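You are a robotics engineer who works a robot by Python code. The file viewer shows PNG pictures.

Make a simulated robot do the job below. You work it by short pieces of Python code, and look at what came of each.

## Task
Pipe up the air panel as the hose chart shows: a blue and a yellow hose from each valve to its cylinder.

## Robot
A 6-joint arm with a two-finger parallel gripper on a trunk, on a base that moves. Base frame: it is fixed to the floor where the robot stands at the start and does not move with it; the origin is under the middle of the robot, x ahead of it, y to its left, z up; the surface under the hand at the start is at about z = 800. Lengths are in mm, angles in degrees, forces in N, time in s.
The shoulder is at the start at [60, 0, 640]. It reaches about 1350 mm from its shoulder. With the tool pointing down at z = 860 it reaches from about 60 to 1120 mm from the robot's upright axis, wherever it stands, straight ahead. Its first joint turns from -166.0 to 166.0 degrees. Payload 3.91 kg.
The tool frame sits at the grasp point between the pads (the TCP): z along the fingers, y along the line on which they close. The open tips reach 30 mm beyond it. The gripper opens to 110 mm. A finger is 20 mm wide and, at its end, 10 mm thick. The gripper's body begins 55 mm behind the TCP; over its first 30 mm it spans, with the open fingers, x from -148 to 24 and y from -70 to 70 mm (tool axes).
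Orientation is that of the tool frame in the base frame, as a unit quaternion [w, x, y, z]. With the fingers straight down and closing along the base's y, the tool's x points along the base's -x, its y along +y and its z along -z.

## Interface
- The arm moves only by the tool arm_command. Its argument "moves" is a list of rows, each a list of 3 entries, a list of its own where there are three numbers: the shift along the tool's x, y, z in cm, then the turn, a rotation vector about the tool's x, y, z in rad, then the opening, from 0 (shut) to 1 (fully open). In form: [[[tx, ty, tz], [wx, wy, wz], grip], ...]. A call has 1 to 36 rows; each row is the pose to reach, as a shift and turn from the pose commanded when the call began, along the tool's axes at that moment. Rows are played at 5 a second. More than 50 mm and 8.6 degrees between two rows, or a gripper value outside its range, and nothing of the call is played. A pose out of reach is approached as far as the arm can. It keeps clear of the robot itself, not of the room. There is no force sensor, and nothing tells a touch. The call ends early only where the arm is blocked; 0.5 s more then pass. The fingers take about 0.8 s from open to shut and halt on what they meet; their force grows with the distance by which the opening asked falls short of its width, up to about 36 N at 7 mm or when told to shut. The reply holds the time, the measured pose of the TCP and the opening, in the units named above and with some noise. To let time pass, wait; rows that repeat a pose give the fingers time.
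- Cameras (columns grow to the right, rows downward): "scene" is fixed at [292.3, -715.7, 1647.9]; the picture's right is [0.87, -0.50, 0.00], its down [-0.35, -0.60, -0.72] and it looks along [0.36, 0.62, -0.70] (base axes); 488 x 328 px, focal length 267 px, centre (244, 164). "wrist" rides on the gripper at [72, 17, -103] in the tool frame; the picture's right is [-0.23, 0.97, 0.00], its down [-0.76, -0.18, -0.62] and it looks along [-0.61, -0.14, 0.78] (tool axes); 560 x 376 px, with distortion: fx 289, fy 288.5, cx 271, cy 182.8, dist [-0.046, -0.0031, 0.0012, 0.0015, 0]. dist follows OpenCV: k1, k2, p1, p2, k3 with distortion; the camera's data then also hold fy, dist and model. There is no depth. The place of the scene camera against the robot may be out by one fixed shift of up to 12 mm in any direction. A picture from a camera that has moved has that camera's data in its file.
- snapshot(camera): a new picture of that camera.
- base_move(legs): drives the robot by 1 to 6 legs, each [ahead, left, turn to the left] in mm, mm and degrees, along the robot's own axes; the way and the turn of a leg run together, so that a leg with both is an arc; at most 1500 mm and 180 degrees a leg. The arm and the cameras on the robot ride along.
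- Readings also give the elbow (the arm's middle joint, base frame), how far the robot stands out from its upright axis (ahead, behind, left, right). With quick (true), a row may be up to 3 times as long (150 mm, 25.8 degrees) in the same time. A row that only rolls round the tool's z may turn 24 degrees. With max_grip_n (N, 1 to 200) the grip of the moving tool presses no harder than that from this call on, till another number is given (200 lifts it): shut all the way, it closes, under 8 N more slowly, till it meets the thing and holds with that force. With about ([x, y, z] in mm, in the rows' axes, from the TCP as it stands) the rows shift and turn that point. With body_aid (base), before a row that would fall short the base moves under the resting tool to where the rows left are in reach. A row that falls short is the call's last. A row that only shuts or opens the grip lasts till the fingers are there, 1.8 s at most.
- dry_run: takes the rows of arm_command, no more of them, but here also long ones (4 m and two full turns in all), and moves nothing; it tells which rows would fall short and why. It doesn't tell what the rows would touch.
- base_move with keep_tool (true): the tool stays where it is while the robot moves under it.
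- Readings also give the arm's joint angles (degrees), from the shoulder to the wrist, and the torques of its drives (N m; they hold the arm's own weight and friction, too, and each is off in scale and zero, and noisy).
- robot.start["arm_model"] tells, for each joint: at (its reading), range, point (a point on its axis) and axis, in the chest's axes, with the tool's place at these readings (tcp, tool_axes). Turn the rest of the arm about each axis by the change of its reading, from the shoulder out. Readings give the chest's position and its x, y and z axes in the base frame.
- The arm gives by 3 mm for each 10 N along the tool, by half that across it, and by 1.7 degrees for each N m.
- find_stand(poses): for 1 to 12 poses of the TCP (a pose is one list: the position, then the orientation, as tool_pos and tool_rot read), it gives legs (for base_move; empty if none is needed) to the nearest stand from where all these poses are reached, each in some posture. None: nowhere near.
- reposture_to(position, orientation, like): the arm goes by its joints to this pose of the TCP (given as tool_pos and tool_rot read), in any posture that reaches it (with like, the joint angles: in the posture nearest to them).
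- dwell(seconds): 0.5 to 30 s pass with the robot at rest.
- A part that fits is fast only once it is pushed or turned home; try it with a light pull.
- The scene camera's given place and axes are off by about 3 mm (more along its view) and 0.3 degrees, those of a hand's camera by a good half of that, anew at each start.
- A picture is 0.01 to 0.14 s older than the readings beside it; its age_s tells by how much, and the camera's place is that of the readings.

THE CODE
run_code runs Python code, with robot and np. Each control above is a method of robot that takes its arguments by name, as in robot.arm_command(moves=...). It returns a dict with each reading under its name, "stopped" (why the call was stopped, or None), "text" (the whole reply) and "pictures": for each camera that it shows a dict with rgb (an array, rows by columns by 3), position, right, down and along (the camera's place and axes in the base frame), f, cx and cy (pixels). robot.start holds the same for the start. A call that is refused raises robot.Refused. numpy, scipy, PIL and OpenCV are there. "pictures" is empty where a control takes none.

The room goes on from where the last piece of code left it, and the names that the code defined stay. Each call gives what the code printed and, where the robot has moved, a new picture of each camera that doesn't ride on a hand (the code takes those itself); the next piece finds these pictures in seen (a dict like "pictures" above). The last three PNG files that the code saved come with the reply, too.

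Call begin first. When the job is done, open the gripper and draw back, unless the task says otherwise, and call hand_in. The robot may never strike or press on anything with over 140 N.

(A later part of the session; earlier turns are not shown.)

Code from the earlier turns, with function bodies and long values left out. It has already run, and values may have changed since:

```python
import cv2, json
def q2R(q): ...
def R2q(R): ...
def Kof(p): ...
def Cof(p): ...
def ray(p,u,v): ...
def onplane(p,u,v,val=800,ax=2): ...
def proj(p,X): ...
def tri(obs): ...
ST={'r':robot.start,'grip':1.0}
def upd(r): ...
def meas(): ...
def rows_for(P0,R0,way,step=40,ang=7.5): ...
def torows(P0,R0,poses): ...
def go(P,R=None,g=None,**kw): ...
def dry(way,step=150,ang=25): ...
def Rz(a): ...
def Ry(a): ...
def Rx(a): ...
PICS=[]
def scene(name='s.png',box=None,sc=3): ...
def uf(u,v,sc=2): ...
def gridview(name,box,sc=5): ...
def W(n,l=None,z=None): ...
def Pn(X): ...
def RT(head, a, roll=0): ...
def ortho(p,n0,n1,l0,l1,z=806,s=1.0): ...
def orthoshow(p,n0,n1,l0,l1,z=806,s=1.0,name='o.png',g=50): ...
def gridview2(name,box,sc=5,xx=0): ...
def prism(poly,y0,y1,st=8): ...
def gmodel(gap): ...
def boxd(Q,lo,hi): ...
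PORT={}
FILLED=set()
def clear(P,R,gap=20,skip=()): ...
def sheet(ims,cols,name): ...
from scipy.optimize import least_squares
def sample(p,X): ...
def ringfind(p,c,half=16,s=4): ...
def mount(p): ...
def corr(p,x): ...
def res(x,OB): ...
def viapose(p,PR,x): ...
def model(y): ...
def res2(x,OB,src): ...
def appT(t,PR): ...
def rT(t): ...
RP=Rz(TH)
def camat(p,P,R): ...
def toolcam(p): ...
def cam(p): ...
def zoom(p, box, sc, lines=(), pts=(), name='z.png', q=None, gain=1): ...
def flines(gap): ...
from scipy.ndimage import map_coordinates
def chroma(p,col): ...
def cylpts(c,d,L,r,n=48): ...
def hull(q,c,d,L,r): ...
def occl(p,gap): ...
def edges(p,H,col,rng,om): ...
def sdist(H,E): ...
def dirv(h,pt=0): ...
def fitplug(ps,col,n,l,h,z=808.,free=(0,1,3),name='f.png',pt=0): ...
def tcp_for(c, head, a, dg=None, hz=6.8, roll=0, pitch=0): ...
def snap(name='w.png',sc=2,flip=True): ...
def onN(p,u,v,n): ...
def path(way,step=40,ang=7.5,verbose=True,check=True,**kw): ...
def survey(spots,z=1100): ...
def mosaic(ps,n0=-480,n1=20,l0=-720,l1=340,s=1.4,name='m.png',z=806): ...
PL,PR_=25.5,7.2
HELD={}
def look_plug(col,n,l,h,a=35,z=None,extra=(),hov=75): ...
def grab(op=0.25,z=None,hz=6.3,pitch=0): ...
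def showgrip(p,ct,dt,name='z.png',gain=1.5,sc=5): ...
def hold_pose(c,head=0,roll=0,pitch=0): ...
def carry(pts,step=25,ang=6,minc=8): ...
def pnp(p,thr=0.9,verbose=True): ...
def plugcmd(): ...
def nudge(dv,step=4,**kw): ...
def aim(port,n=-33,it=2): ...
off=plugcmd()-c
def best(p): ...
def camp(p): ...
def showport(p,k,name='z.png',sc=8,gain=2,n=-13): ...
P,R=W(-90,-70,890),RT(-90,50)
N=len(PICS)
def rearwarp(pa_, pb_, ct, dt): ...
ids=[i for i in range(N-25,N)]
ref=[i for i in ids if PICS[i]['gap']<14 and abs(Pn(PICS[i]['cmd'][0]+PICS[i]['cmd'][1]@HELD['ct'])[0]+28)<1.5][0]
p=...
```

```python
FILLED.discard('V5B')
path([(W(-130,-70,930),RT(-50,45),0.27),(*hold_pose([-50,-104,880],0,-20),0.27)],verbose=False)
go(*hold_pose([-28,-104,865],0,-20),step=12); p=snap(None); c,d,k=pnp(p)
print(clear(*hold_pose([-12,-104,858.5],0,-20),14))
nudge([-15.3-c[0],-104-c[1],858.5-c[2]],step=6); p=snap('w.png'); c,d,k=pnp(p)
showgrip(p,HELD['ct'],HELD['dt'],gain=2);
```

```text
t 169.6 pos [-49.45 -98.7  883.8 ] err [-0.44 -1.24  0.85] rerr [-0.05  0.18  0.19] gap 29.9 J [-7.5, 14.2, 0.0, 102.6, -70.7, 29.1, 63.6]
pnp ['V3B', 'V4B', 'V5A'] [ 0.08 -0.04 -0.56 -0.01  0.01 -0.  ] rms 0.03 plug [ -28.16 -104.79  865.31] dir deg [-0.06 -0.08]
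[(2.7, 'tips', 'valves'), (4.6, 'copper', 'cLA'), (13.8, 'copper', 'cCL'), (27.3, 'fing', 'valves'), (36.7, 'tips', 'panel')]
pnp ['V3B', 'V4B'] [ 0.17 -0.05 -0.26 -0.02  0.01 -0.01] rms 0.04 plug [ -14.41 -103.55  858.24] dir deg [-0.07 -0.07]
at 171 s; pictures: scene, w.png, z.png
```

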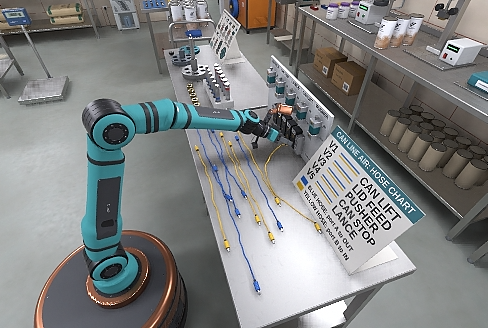

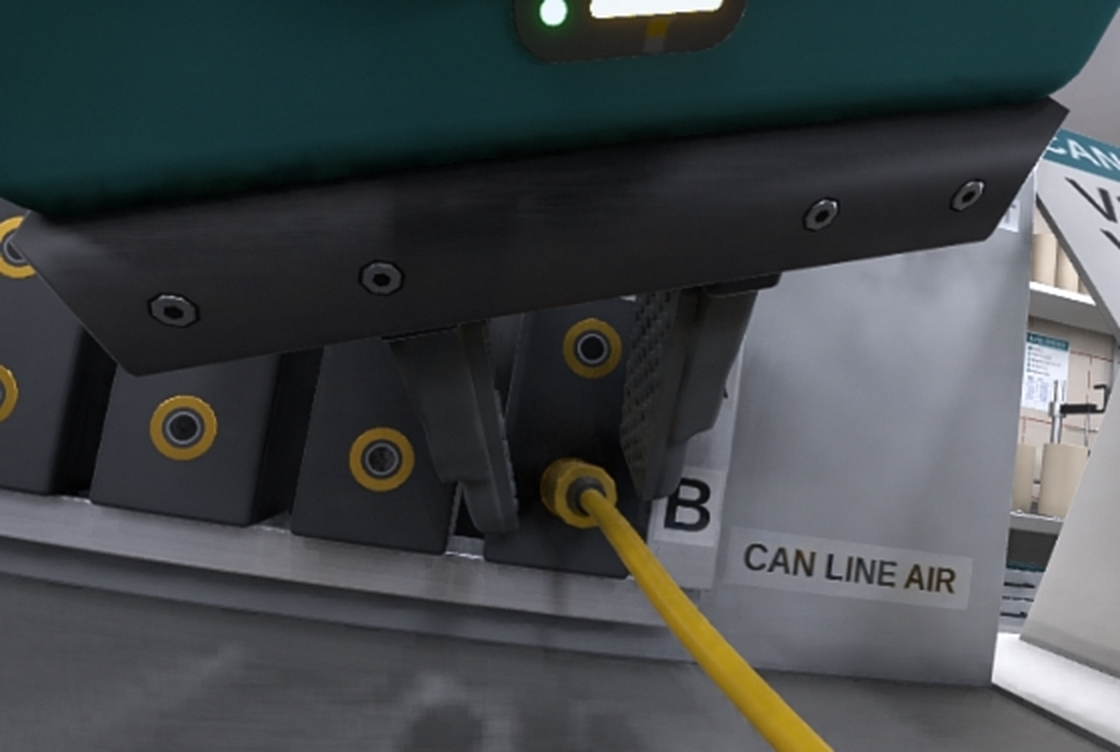

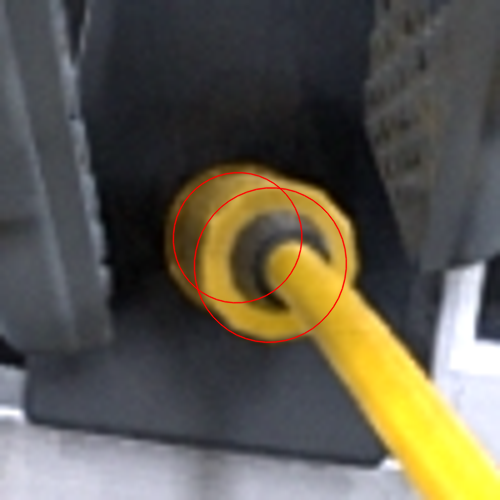

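```python
nudge([-0.9,-0.6,0.3]); p=snap(None); c,d,k=pnp(p); off=plugcmd()-c
nudge([0,0,0],g=0.0); ims=[]; pref=snap(None)
def logstep(n):
    nudge([n-(plugcmd()-off)[0],0,0]); p=snap(None); p['loaded']=1; c,d,k=pnp(p,verbose=False); s,e=rearwarp(pref,p,HELD['ct'],HELD['dt'])
    print('cmd',n,'hand',c,'k',k,'dir',np.degrees(d[1:]),'slip',s[:2],round(e,1),ST['r']['joint torques'],ST['r']['finger_gap']); ims.append(showgrip(p,HELD['ct'],HELD['dt'],None,sc=4,gain=2)); return c
for n in(-15,-13.5,-12,-10.5,-9,-8):
    c=logstep(n)
    if n-c[0]>5.5: break
for n in (-10,-12): c=logstep(n)
sheet(ims,4,'z.png')
```

```text
pnp ['V3B', 'V4B'] [-0.07  0.52  0.18 -0.   -0.    0.01] rms 0.03 plug [ -15.81 -103.39  859.02] dir deg [-0.03 -0.01]
cmd -15 hand [ -15.93 -103.67  858.52] k 2 dir [-0.04 -0.05] slip [ 0.   -0.01] 0.8 [1.35, -45.97, 0.3, -17.69, -0.87, -0.23, -0.03] 13.3
cmd -13.5 hand [ -15.74 -103.63  858.63] k 2 dir [-0.   -0.23] slip [ 0.01 -0.  ] 2.1 [0.77, -46.36, 0.38, -19.4, -1.25, -0.54, 0.08] 13.3
cmd -12 hand [ -15.77 -103.6   858.77] k 2 dir [-0.11 -0.52] slip [ 0.01 -0.01] 1.8 [2.92, -45.38, 0.39, -20.21, -1.55, -0.85, 0.05] 13.3
cmd -10.5 hand [ -13.89 -103.55  858.75] k 2 dir [-0.23 -0.53] slip [-0.02 -0.02] 1.4 [2.79, -45.75, 0.21, -20.36, -1.18, -0.77, -0.14] 13.3
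cmd -9 hand [ -13.56 -103.73  858.79] k 2 dir [-0.14 -0.6 ] slip [ 0.01 -0.01] 1.8 [2.12, -44.4, 0.98, -21.66, -1.62, -1.39, -0.03] 13.3
cmd -8 hand [ -13.48 -103.69  858.81] k 2 dir [-0.21 -0.67] slip [-0.   -0.02] 1.5 [1.94, -43.77, 0.8, -21.84, -1.53, -1.42, -0.08] 13.3
cmd -10 hand [ -13.63 -103.67  858.89] k 2 dir [-0.31 -0.68] slip [-0.   -0.02] 1.5 [2.8, -45.23, 0.41, -20.73, -1.28, -1.19, -0.17] 13.3
cmd -12 hand [ -13.52 -103.73  858.76] k 2 dir [-0.08 -0.38] slip [-0. -0.] 1.6 [3.12, -46.63, 0.38, -19.63, -0.75, -0.19, -0.3] 13.3
at 175 s; pictures: scene, z.png
```

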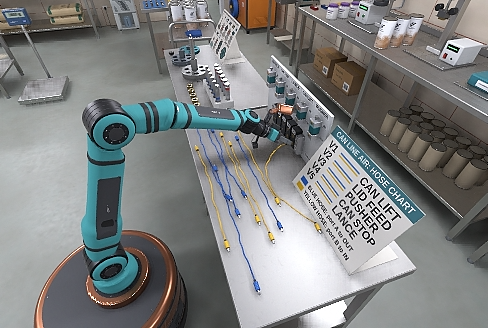

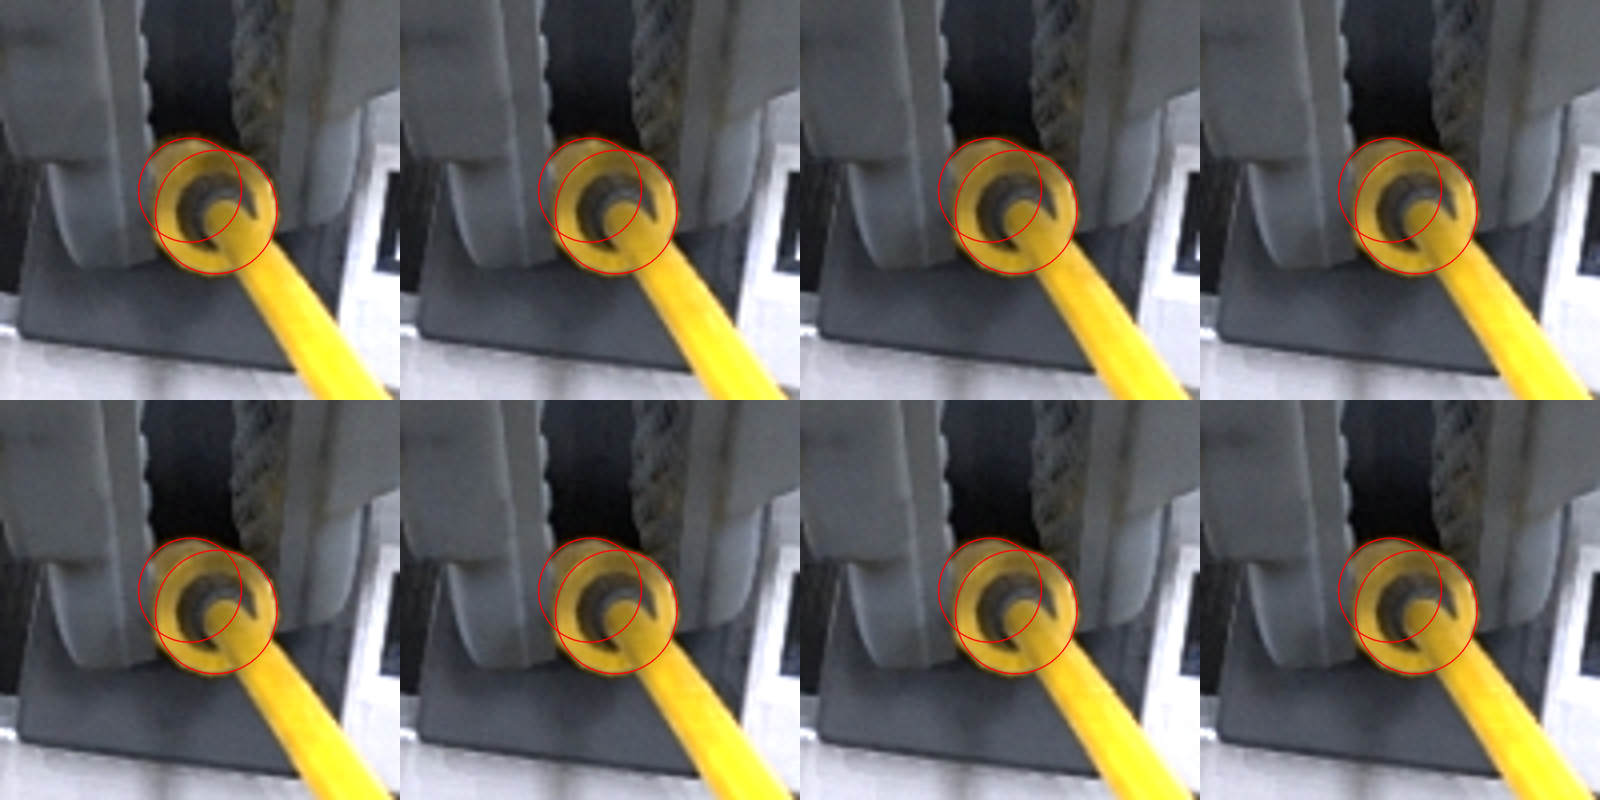

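```python
for n in (-14,-15.5,-14): c=logstep(n)
nudge([0,0,0],g=0.27); nudge([-35,5,25],step=12)
FILLED.add('V5B')
path([(W(-130,-70,930),RT(-50,45),0.2),(W(-90,-70,890),RT(-90,50),0.2)]); p=snap('w.png'); showport(p,'V5B');
```

```text
cmd -14 hand [ -13.63 -103.84  858.67] k 2 dir [ 0.06 -0.2 ] slip [-0.01 -0.01] 2.5 [1.27, -48.75, 0.21, -17.63, -0.78, 0.14, -0.07] 13.3
cmd -15.5 hand [ -13.58 -103.85  858.62] k 2 dir [ 0.11 -0.2 ] slip [ 0.   -0.02] 1.8 [1.3, -50.78, 0.34, -17.45, -0.66, 0.58, -0.18] 13.3
cmd -14 hand [ -13.75 -103.93  858.68] k 2 dir [ 0.2  -0.17] slip [-0.   -0.04] 2.3 [0.82, -48.98, 0.31, -17.99, -0.73, 0.42, -0.04] 13.3
t 182.2 pos [-90.24 -68.28 891.3 ] err [-0.24  1.72  1.3 ] rerr [ 0.04 -0.1  -0.11] gap 21.9 J [-12.2, 28.1, 0.0, 76.0, -36.2, 93.8, 117.6]
at 182 s; pictures: scene, w.png, z.png
```

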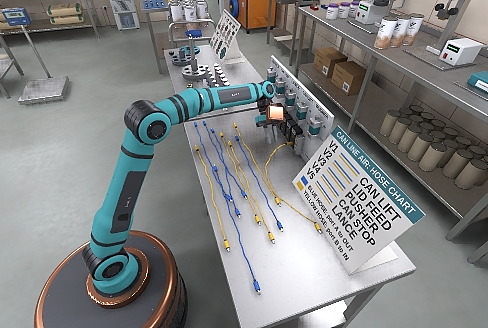

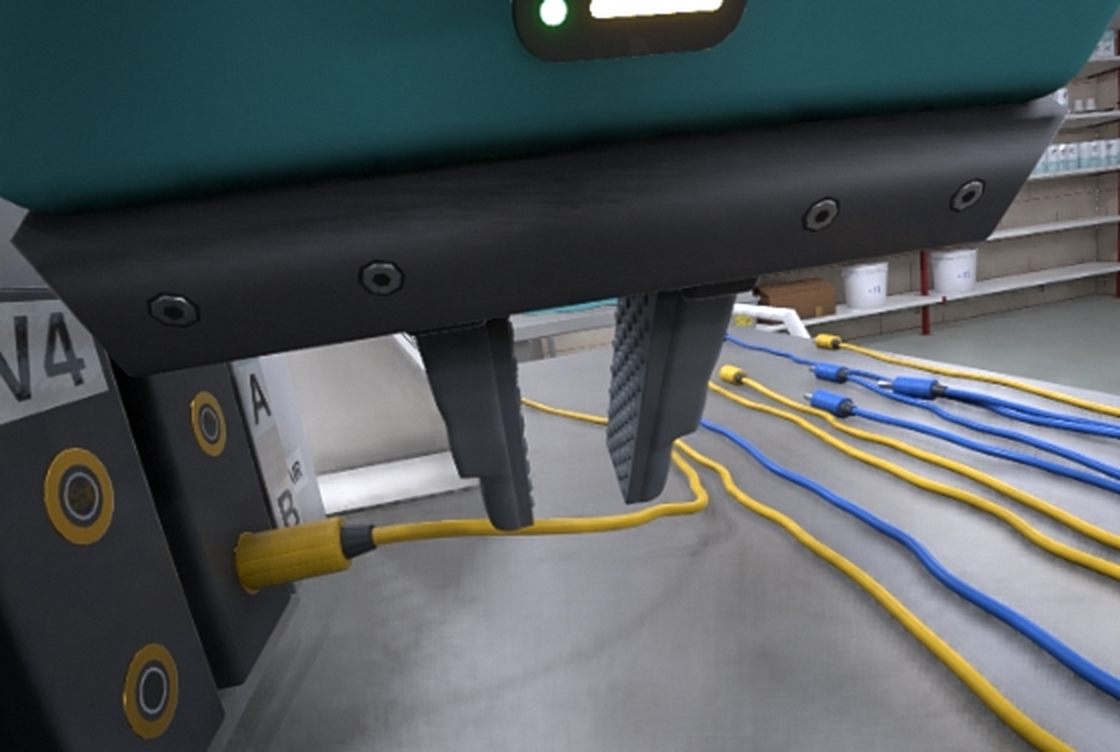

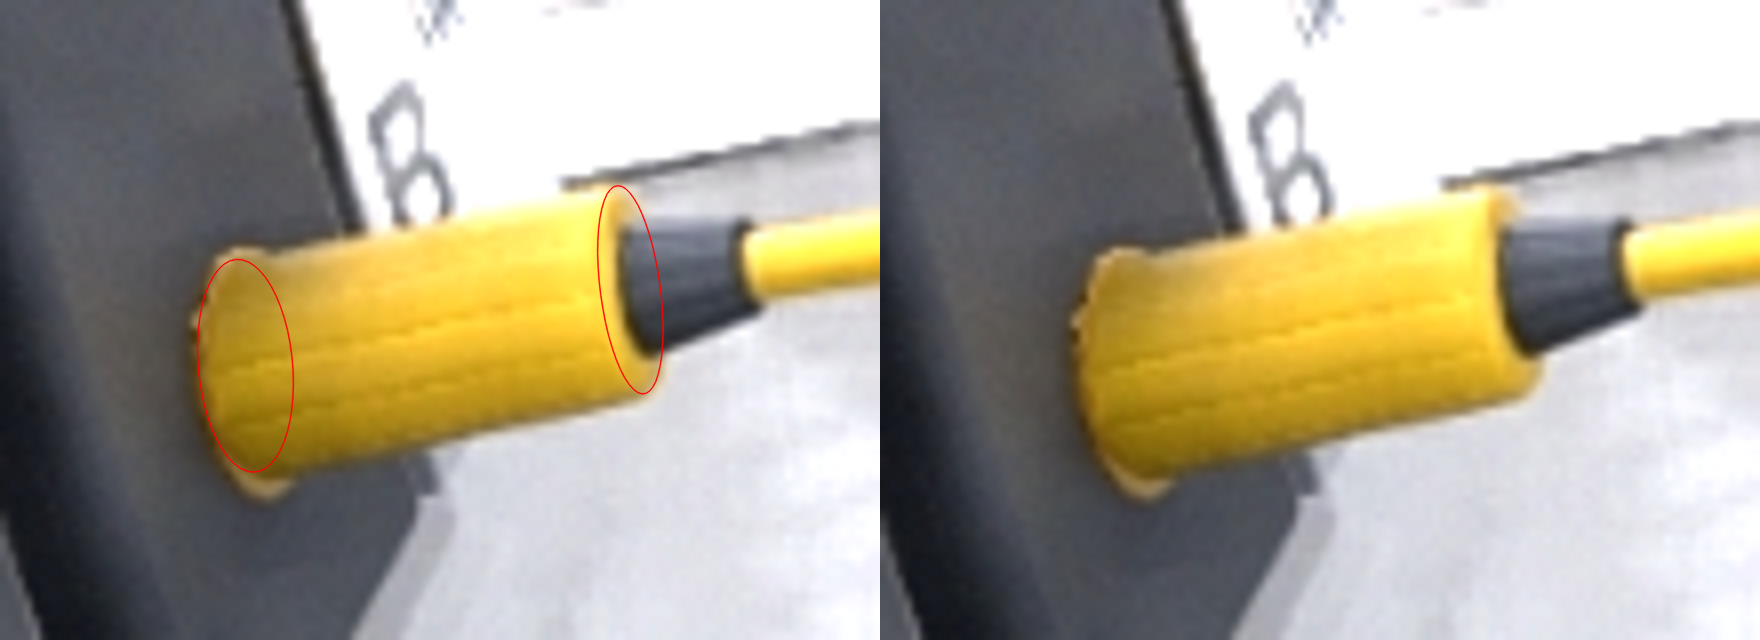

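```python
HOME=-12.8
def insert(port,pre=-33):
    global off,pref,ims
    c,p=aim(port,pre); off=plugcmd()-c; pref=p; ims=[]; T=PORT[port]
    s,e=rearwarp(HELD['p2'],p,HELD['ct'],HELD['dt']); print('slip since pick',s[:2],round(e,1))
    if np.hypot(*(c[1:]-T[1:]))>0.7:
        nudge([0,T[1]-c[1],T[2]-c[2]]); off=off.copy()
    ok=True;log=[]
    for n in(-27,-23,-19,-15,-12,-10,-8.5,-7.5):
        nudge([n-(plugcmd()-off)[0],0,0]); p=snap(None); p['loaded']=n>-22; c,d,k=pnp(p,verbose=False); s,e=rearwarp(pref,p,HELD['ct'],HELD['dt'])
        print('cmd',n,'hand',c-[0,T[1],T[2]],'k',k,'dir',np.degrees(d[1:]),'slip',s[:2],round(e,1),ST['r']['joint torques'][1:]); log.append(c[0])
        if n in(-27,-19,-12,-7.5): ims.append(showgrip(p,HELD['ct'],HELD['dt'],None,sc=3,gain=2))
        if c[0]<-20.5 and n-c[0]>3.8: ok=False; break
        if n-c[0]>6.5 or abs(s[0])>1.5: break
    sheet(ims,4,'z.png')
    if not ok: print('BLOCKED EARLY'); nudge([-33-(plugcmd()-off)[0],0,0]); return False
    HELD['depth']=c[0]; return c[0]>-14.3
def finish(port,back=(-35,0,25)):
    d0=HELD['depth']; o=[]
    for n in(d0,d0-1.7,d0):
        nudge([n-(plugcmd()-off)[0],0,0],step=3); p=snap(None); p['loaded']=1; c,d,k=pnp(p,verbose=False); o.append(c[0])
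    print('pull test: depth',round(d0,2),'->',np.array(o))
    nudge([0,0,0],g=0.25); nudge(back,step=12); FILLED.add(port); HELD['last']=snap('w.png')
go(W(-200,60,980),RT(0,60),0.6,verbose=False); go(W(-200,120,950),RT(80,65),verbose=False)
x=look_plug('y',-193,175,90)
```

```text
plug [-193.49  175.08  807.5    91.41    0.     25.5     7.2 ] n [68] mad 0.13
[(0.7, 'tips', 'table'), (12.3, 'cam', 'table'), (17.9, 'fing', 'table'), (38.0, 'body', 'table'), (59.3, 'wrist', 'table')]
plug [-193.5   175.13  807.46   91.28    0.     25.5     7.2 ] n [68, 75] mad 0.13
at 191 s; pictures: scene, w.png, f.png
```

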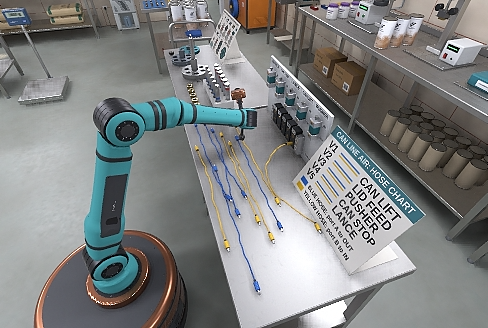

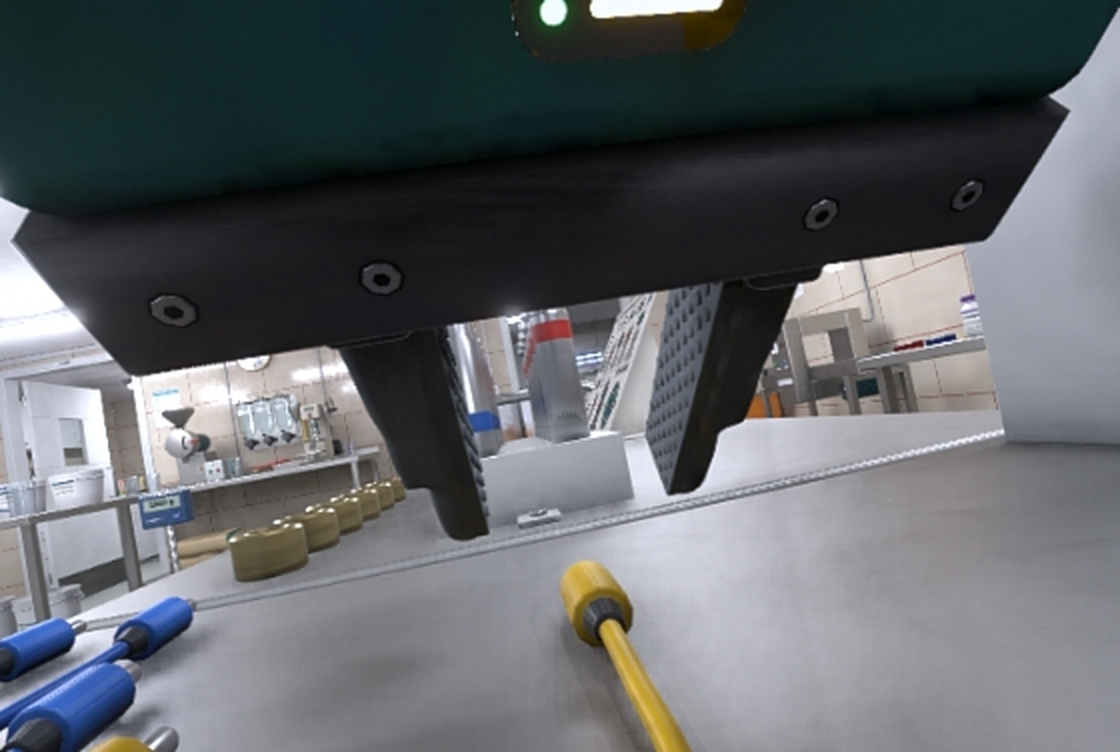

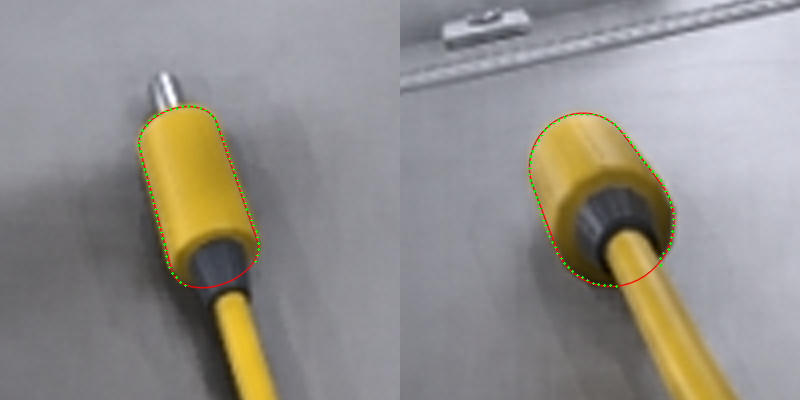

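```python
grab()
carry([(-185,165,870,88),(-150,135,890,50),(-95,108,875,10),(-55,104,858,0)])
p=snap(); pnp(p);
```

```text
t 193.1 pos [-192.11  152.97  827.7 ] err [ 0.92 -1.15  1.1 ] rerr [-0.35  0.07 -0.04] gap 27.2 J [-9.9, 19.8, 0.0, 100.1, 65.4, 57.5, -106.3]
t 193.6 pos [-191.68  152.86  828.1 ] err [ 1.35 -1.26  1.5 ] rerr [-0.2   0.14  0.06] gap 13.2 J [-9.9, 19.9, 0.0, 100.0, 65.3, 57.6, -106.1]
t 198.8 pos [-76.1  103.71 878.8 ] err [-0.09 -0.29  1.7 ] rerr [ 0.19 -0.27 -0.15] gap 13.4 J [-20.0, 18.3, 0.0, 96.7, -63.5, 29.5, 79.8]
pnp ['V3A', 'V3B', 'V4A', 'V4B', 'V5A'] [-0.13 -0.04  0.08 -0.02 -0.   -0.02] rms 0.03 plug [-55.41 103.73 858.86] dir deg [-0.09  0.18]
at 199 s; pictures: scene, z.png, w.png
```

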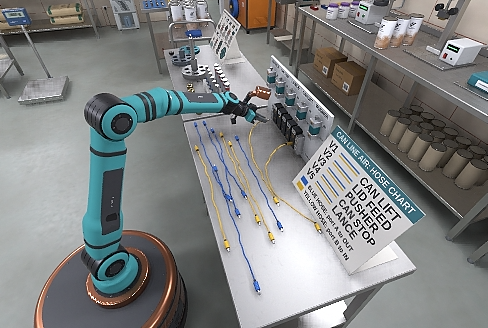

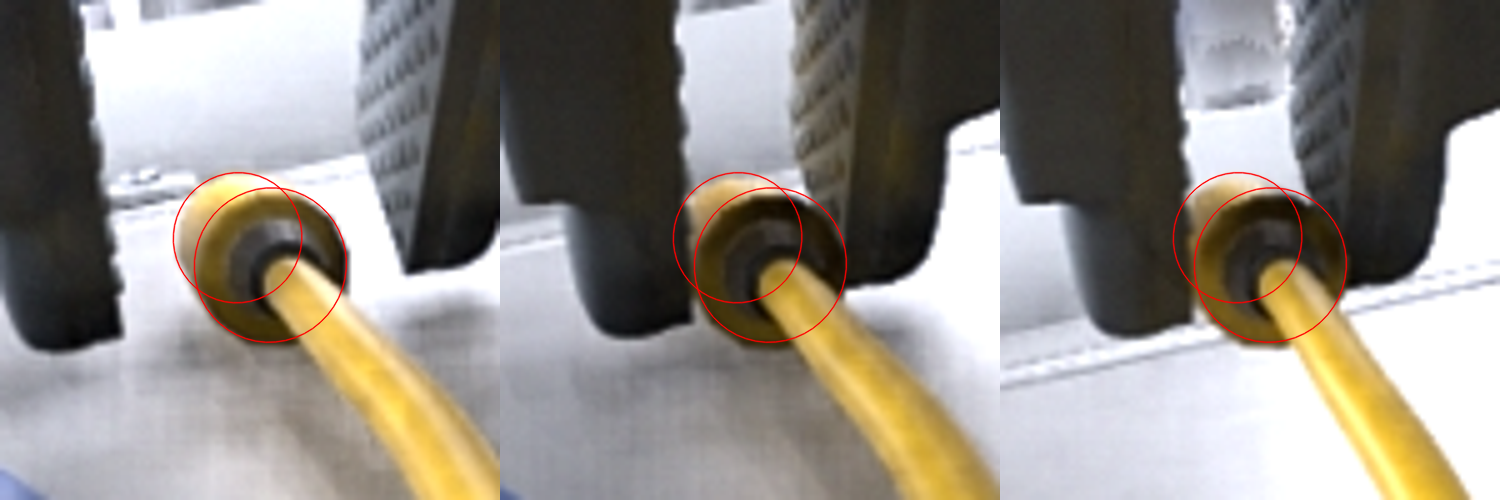

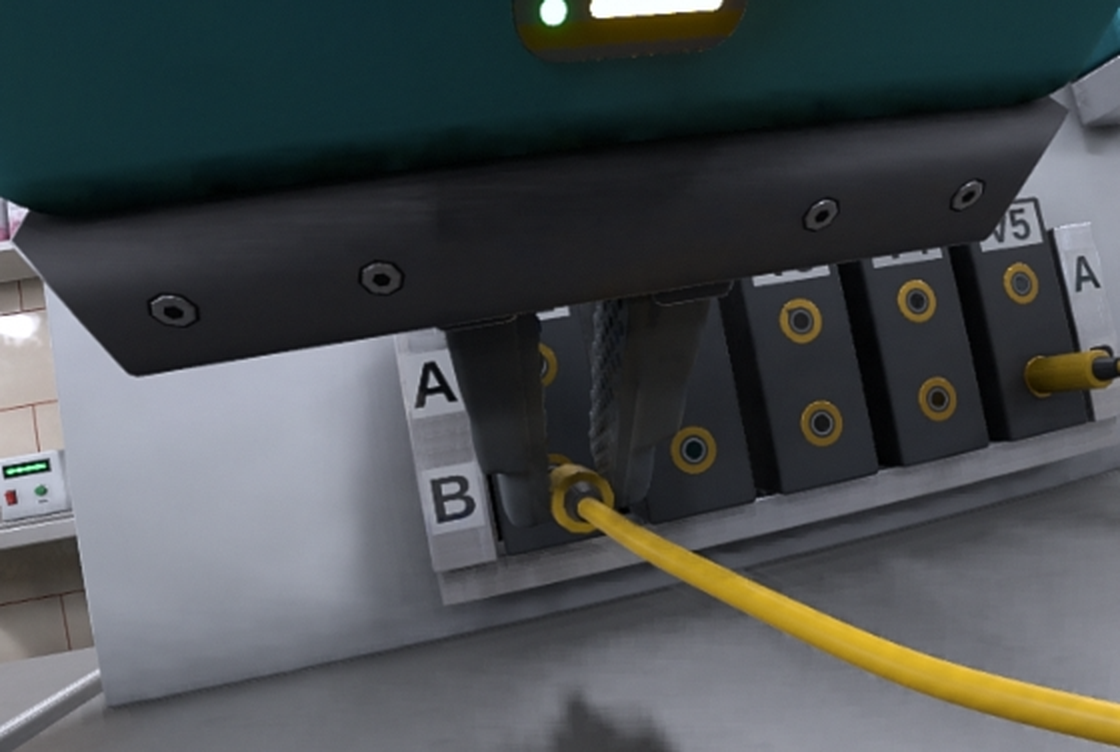

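```python
ok=insert('V1B'); print(ok)
if ok: finish('V1B')
```

```text
pnp ['V3A', 'V3B', 'V4A', 'V4B', 'V5A'] [ 0.08  0.02 -0.22 -0.01  0.01  0.  ] rms 0.04 plug [-55.12 103.91 858.46] dir deg [-0.06  0.16]
pnp ['V2B', 'V3A', 'V3B', 'V4A', 'V4B', 'V5A'] [-0.26 -0.29  0.03 -0.02  0.01 -0.02] rms 0.03 plug [-33.38 103.38 858.25] dir deg [-0.03  0.17]
pnp ['V2B', 'V3A', 'V3B', 'V4A', 'V4B', 'V5A'] [-0.36 -0.4   0.43 -0.04 -0.   -0.03] rms 0.03 plug [-32.85 103.63 858.14] dir deg [-0.04  0.14]
slip since pick [-0.92 -0.28] 14.6
cmd -27 hand [-27.13  -0.03  -0.  ] k 4 dir [-0.03  0.17] slip [-0.01  0.01] 2.4 [-52.25, 0.24, -17.18, -0.61, -0.31, -0.17]
cmd -23 hand [-23.39  -0.     0.71] k 3 dir [-0.04  0.21] slip [-0.   -0.03] 3.2 [-49.36, 0.73, -17.06, -0.59, -0.17, -0.15]
cmd -19 hand [-19.62   0.14   0.75] k 4 dir [-0.07  0.17] slip [ 0.   -0.04] 3.5 [-49.3, 0.29, -17.14, -0.65, -0.32, -0.16]
cmd -15 hand [-17.91   0.22   0.87] k 5 dir [-0.16 -0.03] slip [ 0.01 -0.07] 4.0 [-48.48, 0.34, -19.15, -1.12, -0.76, -0.08]
cmd -12 hand [-13.53   0.06   0.81] k 3 dir [-0.2   0.01] slip [ 0.02 -0.11] 5.3 [-48.42, 0.36, -18.37, -1.0, -0.91, -0.19]
cmd -10 hand [-12.98   0.31   1.11] k 3 dir [-0.07  0.31] slip [-0. -0.] 4.0 [-48.89, 0.33, -19.92, -0.53, -0.02, -0.46]
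cmd -8.5 hand [-11.53   0.22   1.86] k 3 dir [-0.08  0.73] slip [-0.71 -0.37] 6.7 [-49.07, 0.48, -20.84, 4.41, 0.63, -3.3]
cmd -7.5 hand [-9.02  0.08  2.46] k 3 dir [-0.02  1.46] slip [-2.17 -1.5 ] 11.8 [-44.91, 0.48, -14.61, -3.52, -0.98, 1.87]
True
pull test: depth -9.02 -> [-9.11 -9.07 -9.37]
at 211 s; pictures: scene, z.png, w.png
```

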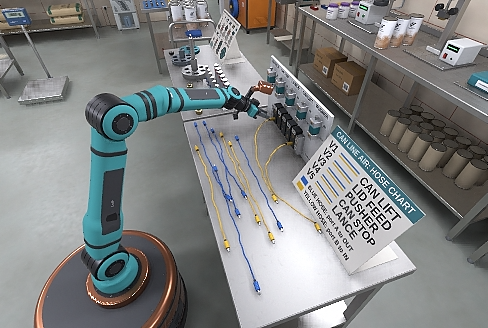

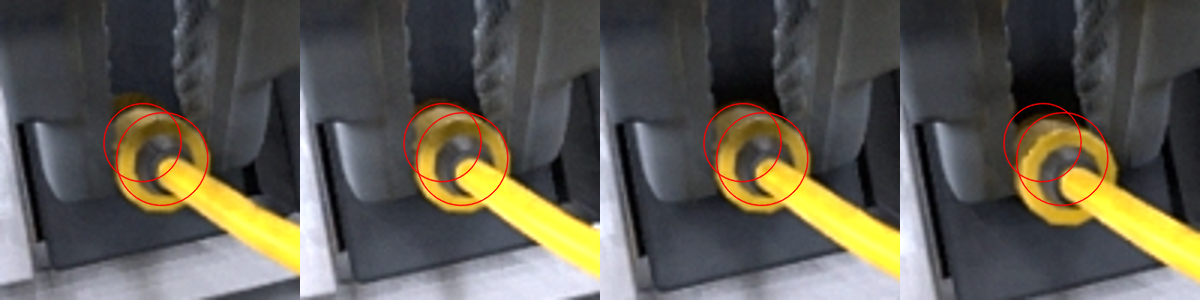

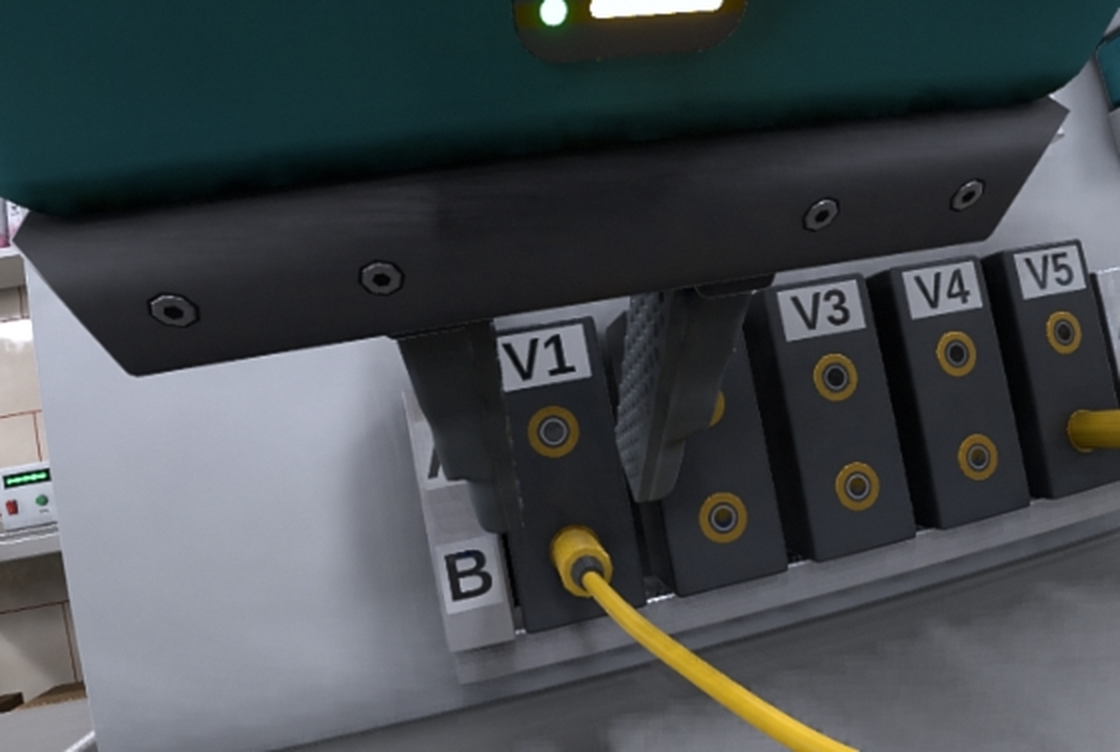

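```python
_gm=gmodel
def gmodel(gap):
    m=_gm(gap); m['copper']=np.vstack([prism([(-100,-50),(-148,-61),(-128,-125),(-88,-108)],-33,33,5),prism([(-100,-108),(-100,-150),(-30,-140),(-30,-115)],-15,15)]); return m
for k in('V5A','V4A','V4B','V3A','V3B','V2A','V2B','V1A'):
    rs=np.arange(-26,8,2.); cs=[min(c for c in clear(*hold_pose(PORT[k]+[-12.8,0,0],0,r),14) if c[1]=='copper')[0] for r in rs]; print(k,rs[np.argmax(cs)],max(cs))
def insert(port,pre=-33):
    global off,pref,ims
    c,p=aim(port,pre); off=plugcmd()-c; pref=p; ims=[]; T=PORT[port]
    if np.hypot(*(c[1:]-T[1:]))>0.7: nudge([0,T[1]-c[1],T[2]-c[2]])
    ok=True;last=-99
    for n in(-27,-23,-19,-15,-12,-10,-8.5,-7.2,-6):
        nudge([n-(plugcmd()-off)[0],0,0]); p=snap(None); p['loaded']=n>-22; c,d,k=pnp(p,verbose=False); s,e=rearwarp(pref,p,HELD['ct'],HELD['dt'])
        print('cmd',n,'hand',c-[0,T[1],T[2]],'k',k,'dir',np.degrees(d[1:]),'slip',s[:2],round(e,1),ST['r']['joint torques'][1:])
        if n in(-27,-19,-12): ims.append(showgrip(p,HELD['ct'],HELD['dt'],None,sc=3,gain=2))
        if c[0]<-20.5 and n-c[0]>3.8: ok=False; break
        if n-c[0]>7 or abs(s[0])>0.7 or (n-c[0]>4.5 and c[0]>-14.3 and c[0]-last<0.6): break
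        last=c[0]
    ims.append(showgrip(p,HELD['ct'],HELD['dt'],None,sc=3,gain=2)); sheet(ims,4,'z.png')
    if not ok: print('BLOCKED EARLY'); nudge([-33-(plugcmd()-off)[0],0,0]); return False
    HELD['depth']=c[0]; return c[0]>-14.5
go(W(-200,80,980),RT(0,60),0.6,verbose=False); go(W(-216,30,950),RT(80,65),verbose=False)
x=look_plug('b',-216,69,90)
```

```text
V5A -14.0 3.0
V4A 0.0 2.4
V4B -26.0 -1.1
V3A -18.0 3.0
V3B -18.0 0.8
V2A 0.0 2.4
V2B -26.0 -1.1
V1A -20.0 2.6
plug [-215.38   70.14  807.5    89.79    0.     25.5     7.2 ] n [68] mad 0.13
[(0.7, 'tips', 'table'), (12.3, 'cam', 'table'), (17.9, 'fing', 'table'), (38.0, 'body', 'table'), (59.3, 'wrist', 'table')]
plug [-215.81   70.48  807.47   89.33    0.     25.5     7.2 ] n [69, 67] mad 0.47
at 218 s; pictures: scene, w.png, f.png
```

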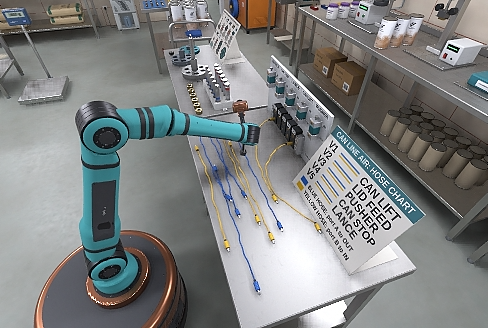

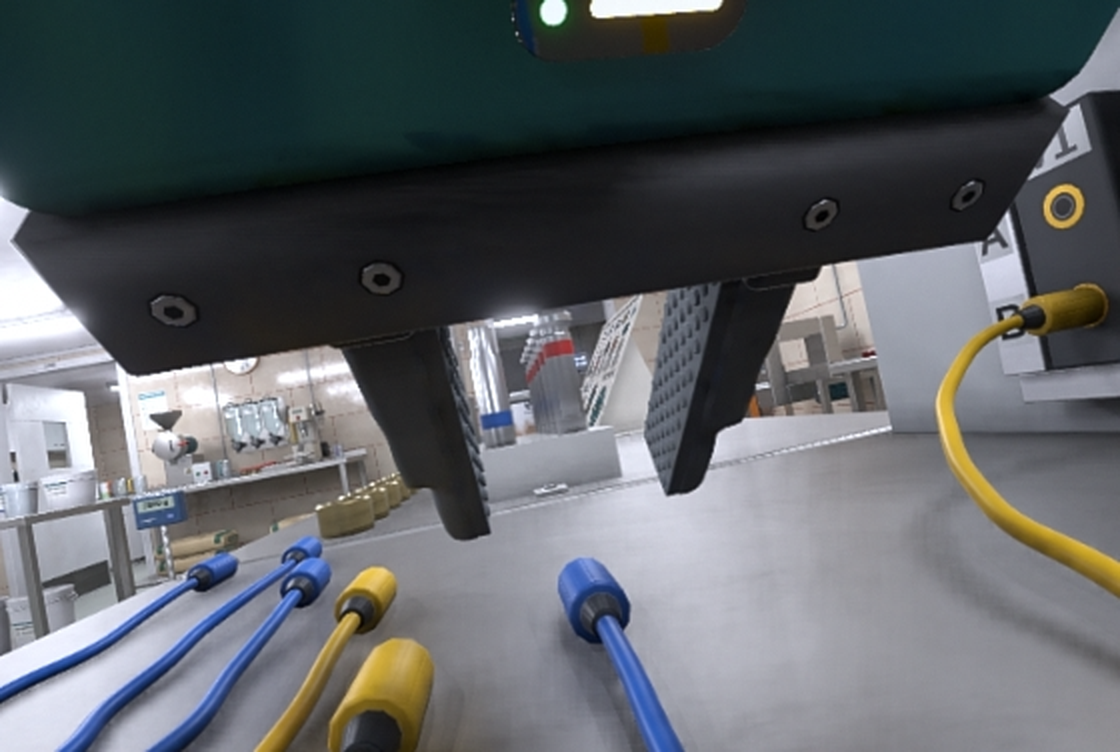

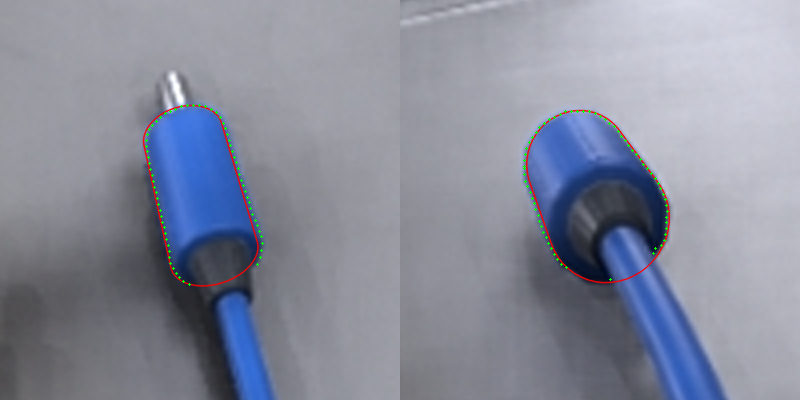

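```python
_tf=tcp_for
def tcp_for(c,head,a,dg=None,hz=6.8,roll=0,pitch=0):
    s,co=np.sin(np.radians(a)),np.cos(np.radians(a))
    if dg is None: dg=10*s+30*co-(8.3 if a<40 else 9.0)
    return _tf(c,head,a,dg,hz,roll,pitch)
HELD['a']=34; grab()
carry([(-216,60,880,88),(-190,0,930,55),(-120,-90,920,10,-10),(-55,-104,898,0,-15)])
p=snap(); pnp(p);
```

```text
t 219.9 pos [-216.12   47.49  826.6 ] err [-0.05 -0.83  0.33] rerr [ 0.31  0.1  -0.16] gap 27.7 J [-2.5, 14.6, 0.0, 108.0, 66.4, 60.7, -112.2]
t 220.4 pos [-215.18   47.38  826.7 ] err [ 0.89 -0.93  0.43] rerr [ 0.19  0.07 -0.2 ] gap 13.3 J [-2.4, 14.7, 0.0, 108.0, 66.3, 60.7, -112.2]
t 225.7 pos [ -77.08 -100.03  917.  ] err [ 0.08 -0.89  0.87] rerr [ 0.01 -0.04 -0.05] gap 13.2 J [-7.4, 10.2, 0.0, 104.2, -65.8, 26.8, 62.1]
pnp ['V2A', 'V2B', 'V3A', 'V3B', 'V4A', 'V4B'] [-0.38  0.3   0.52 -0.04  0.    0.04] rms 0.05 plug [ -54.89 -103.92  899.24] dir deg [0.11 0.06]
at 226 s; pictures: scene, z.png, w.png
```

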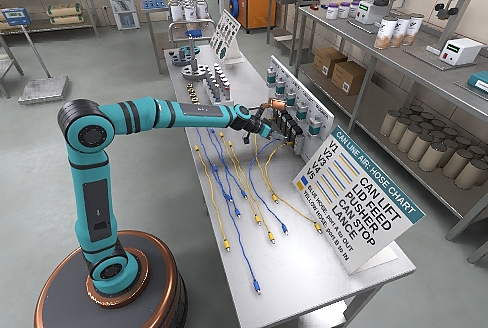

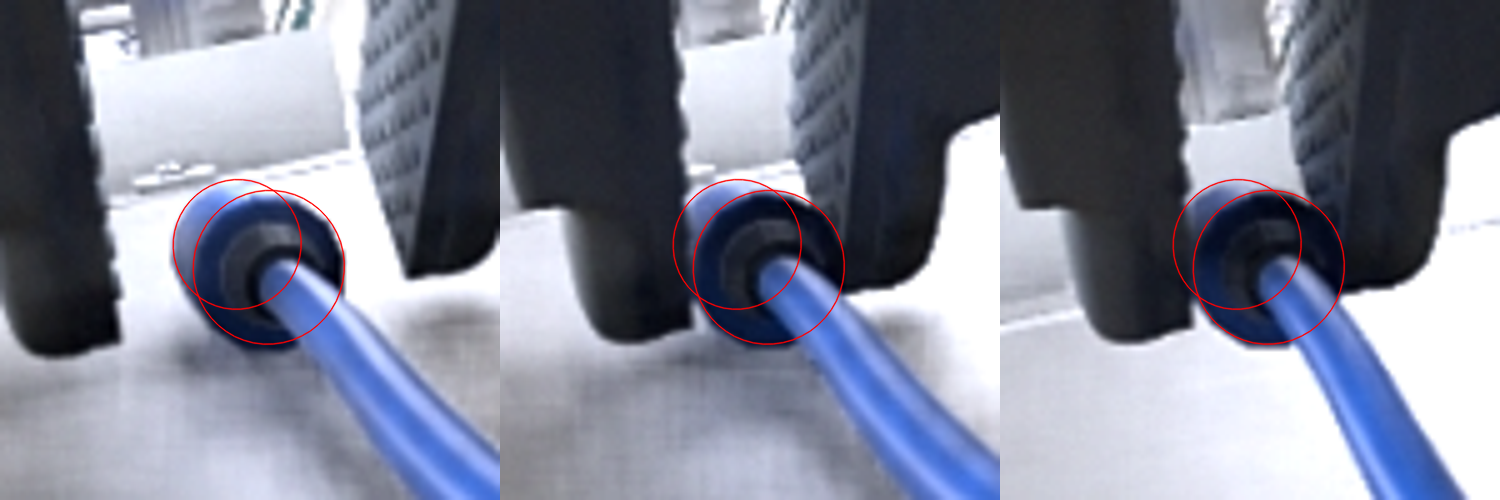

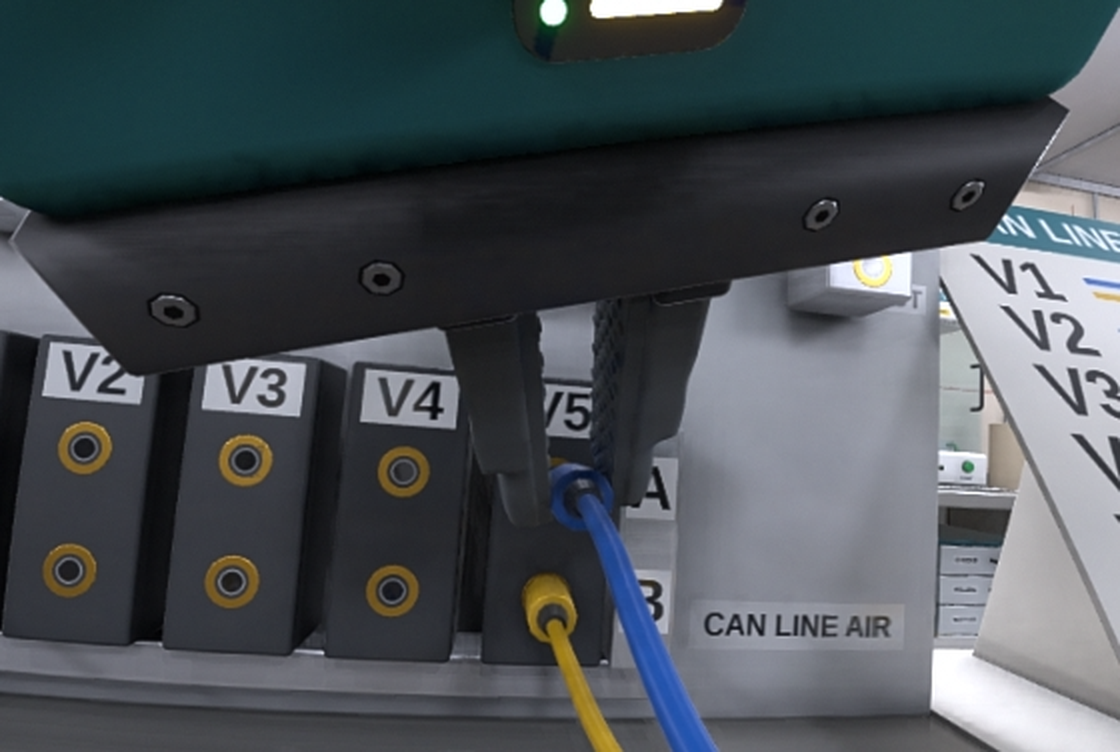

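```python
ok=insert('V5A'); print(ok)
if ok:
    finish('V5A'); go(W(-200,-100,1050),RT(0,55),verbose=False)
    SV=survey([(-400,-400),(-400,-130),(-400,130)],1130); mosaic(SV)
```

```text
pnp ['V2A', 'V2B', 'V3A', 'V3B', 'V4A', 'V4B'] [-0.18  0.32  0.2  -0.05  0.01  0.03] rms 0.05 plug [ -54.61 -103.85  898.75] dir deg [0.1  0.04]
pnp ['V2A', 'V3A', 'V3B', 'V4A', 'V4B'] [ 0.22  0.15 -0.15 -0.02  0.01 -0.  ] rms 0.04 plug [ -32.41 -104.15  896.98] dir deg [ 0.18 -0.06]
pnp ['V2A', 'V3A', 'V3B', 'V4A', 'V4B'] [-0.08  0.41  0.45  0.   -0.    0.02] rms 0.04 plug [ -33.15 -104.37  899.04] dir deg [ 0.15 -0.01]
cmd -27 hand [-28.08   0.48  -0.49] k 4 dir [ 0.09 -0.07] slip [ 0.04 -0.03] 2.3 [-44.24, 0.27, -17.3, -0.59, -0.38, -0.18]
cmd -23 hand [-24.31   0.18  -0.26] k 4 dir [0.12 0.02] slip [ 0. -0.] 2.4 [-42.56, 0.13, -16.77, -0.5, -0.4, -0.13]
cmd -19 hand [-21.31   0.12   0.22] k 4 dir [ 0.07 -0.03] slip [ 0.01 -0.1 ] 1.7 [-40.36, 0.17, -17.64, -0.67, -0.81, -0.12]
cmd -15 hand [-18.07   0.09   0.33] k 4 dir [ 0.04 -0.1 ] slip [ 0.   -0.13] 2.3 [-41.16, 0.51, -18.31, -0.83, -1.09, -0.15]
cmd -12 hand [-16.4    0.19   0.47] k 4 dir [-0.04 -0.38] slip [ 0.   -0.11] 3.1 [-40.97, 0.23, -19.94, -0.98, -1.65, -0.17]
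cmd -10 hand [-13.39   0.11   0.28] k 4 dir [ 0.1 -0.1] slip [ 0.01 -0.15] 3.1 [-39.36, 0.35, -18.18, -0.78, -1.34, -0.18]
cmd -8.5 hand [-12.51   0.16   0.31] k 4 dir [-0.05 -0.14] slip [-0.01 -0.1 ] 3.0 [-38.74, 0.07, -17.91, -0.68, -1.5, -0.14]
cmd -7.2 hand [-11.61   0.22   0.29] k 4 dir [-0.02 -0.23] slip [-0.01 -0.14] 3.2 [-37.47, 0.53, -18.88, -1.09, -1.86, -0.04]
cmd -6 hand [-11.68   0.24   0.3 ] k 4 dir [-0.08 -0.28] slip [-0.03 -0.12] 3.6 [-37.24, 0.37, -19.33, -0.93, -1.91, -0.14]
True
pull test: depth -11.68 -> [-11.75 -11.78 -11.88]
at 248 s; pictures: scene, z.png, w.png, m.png
```

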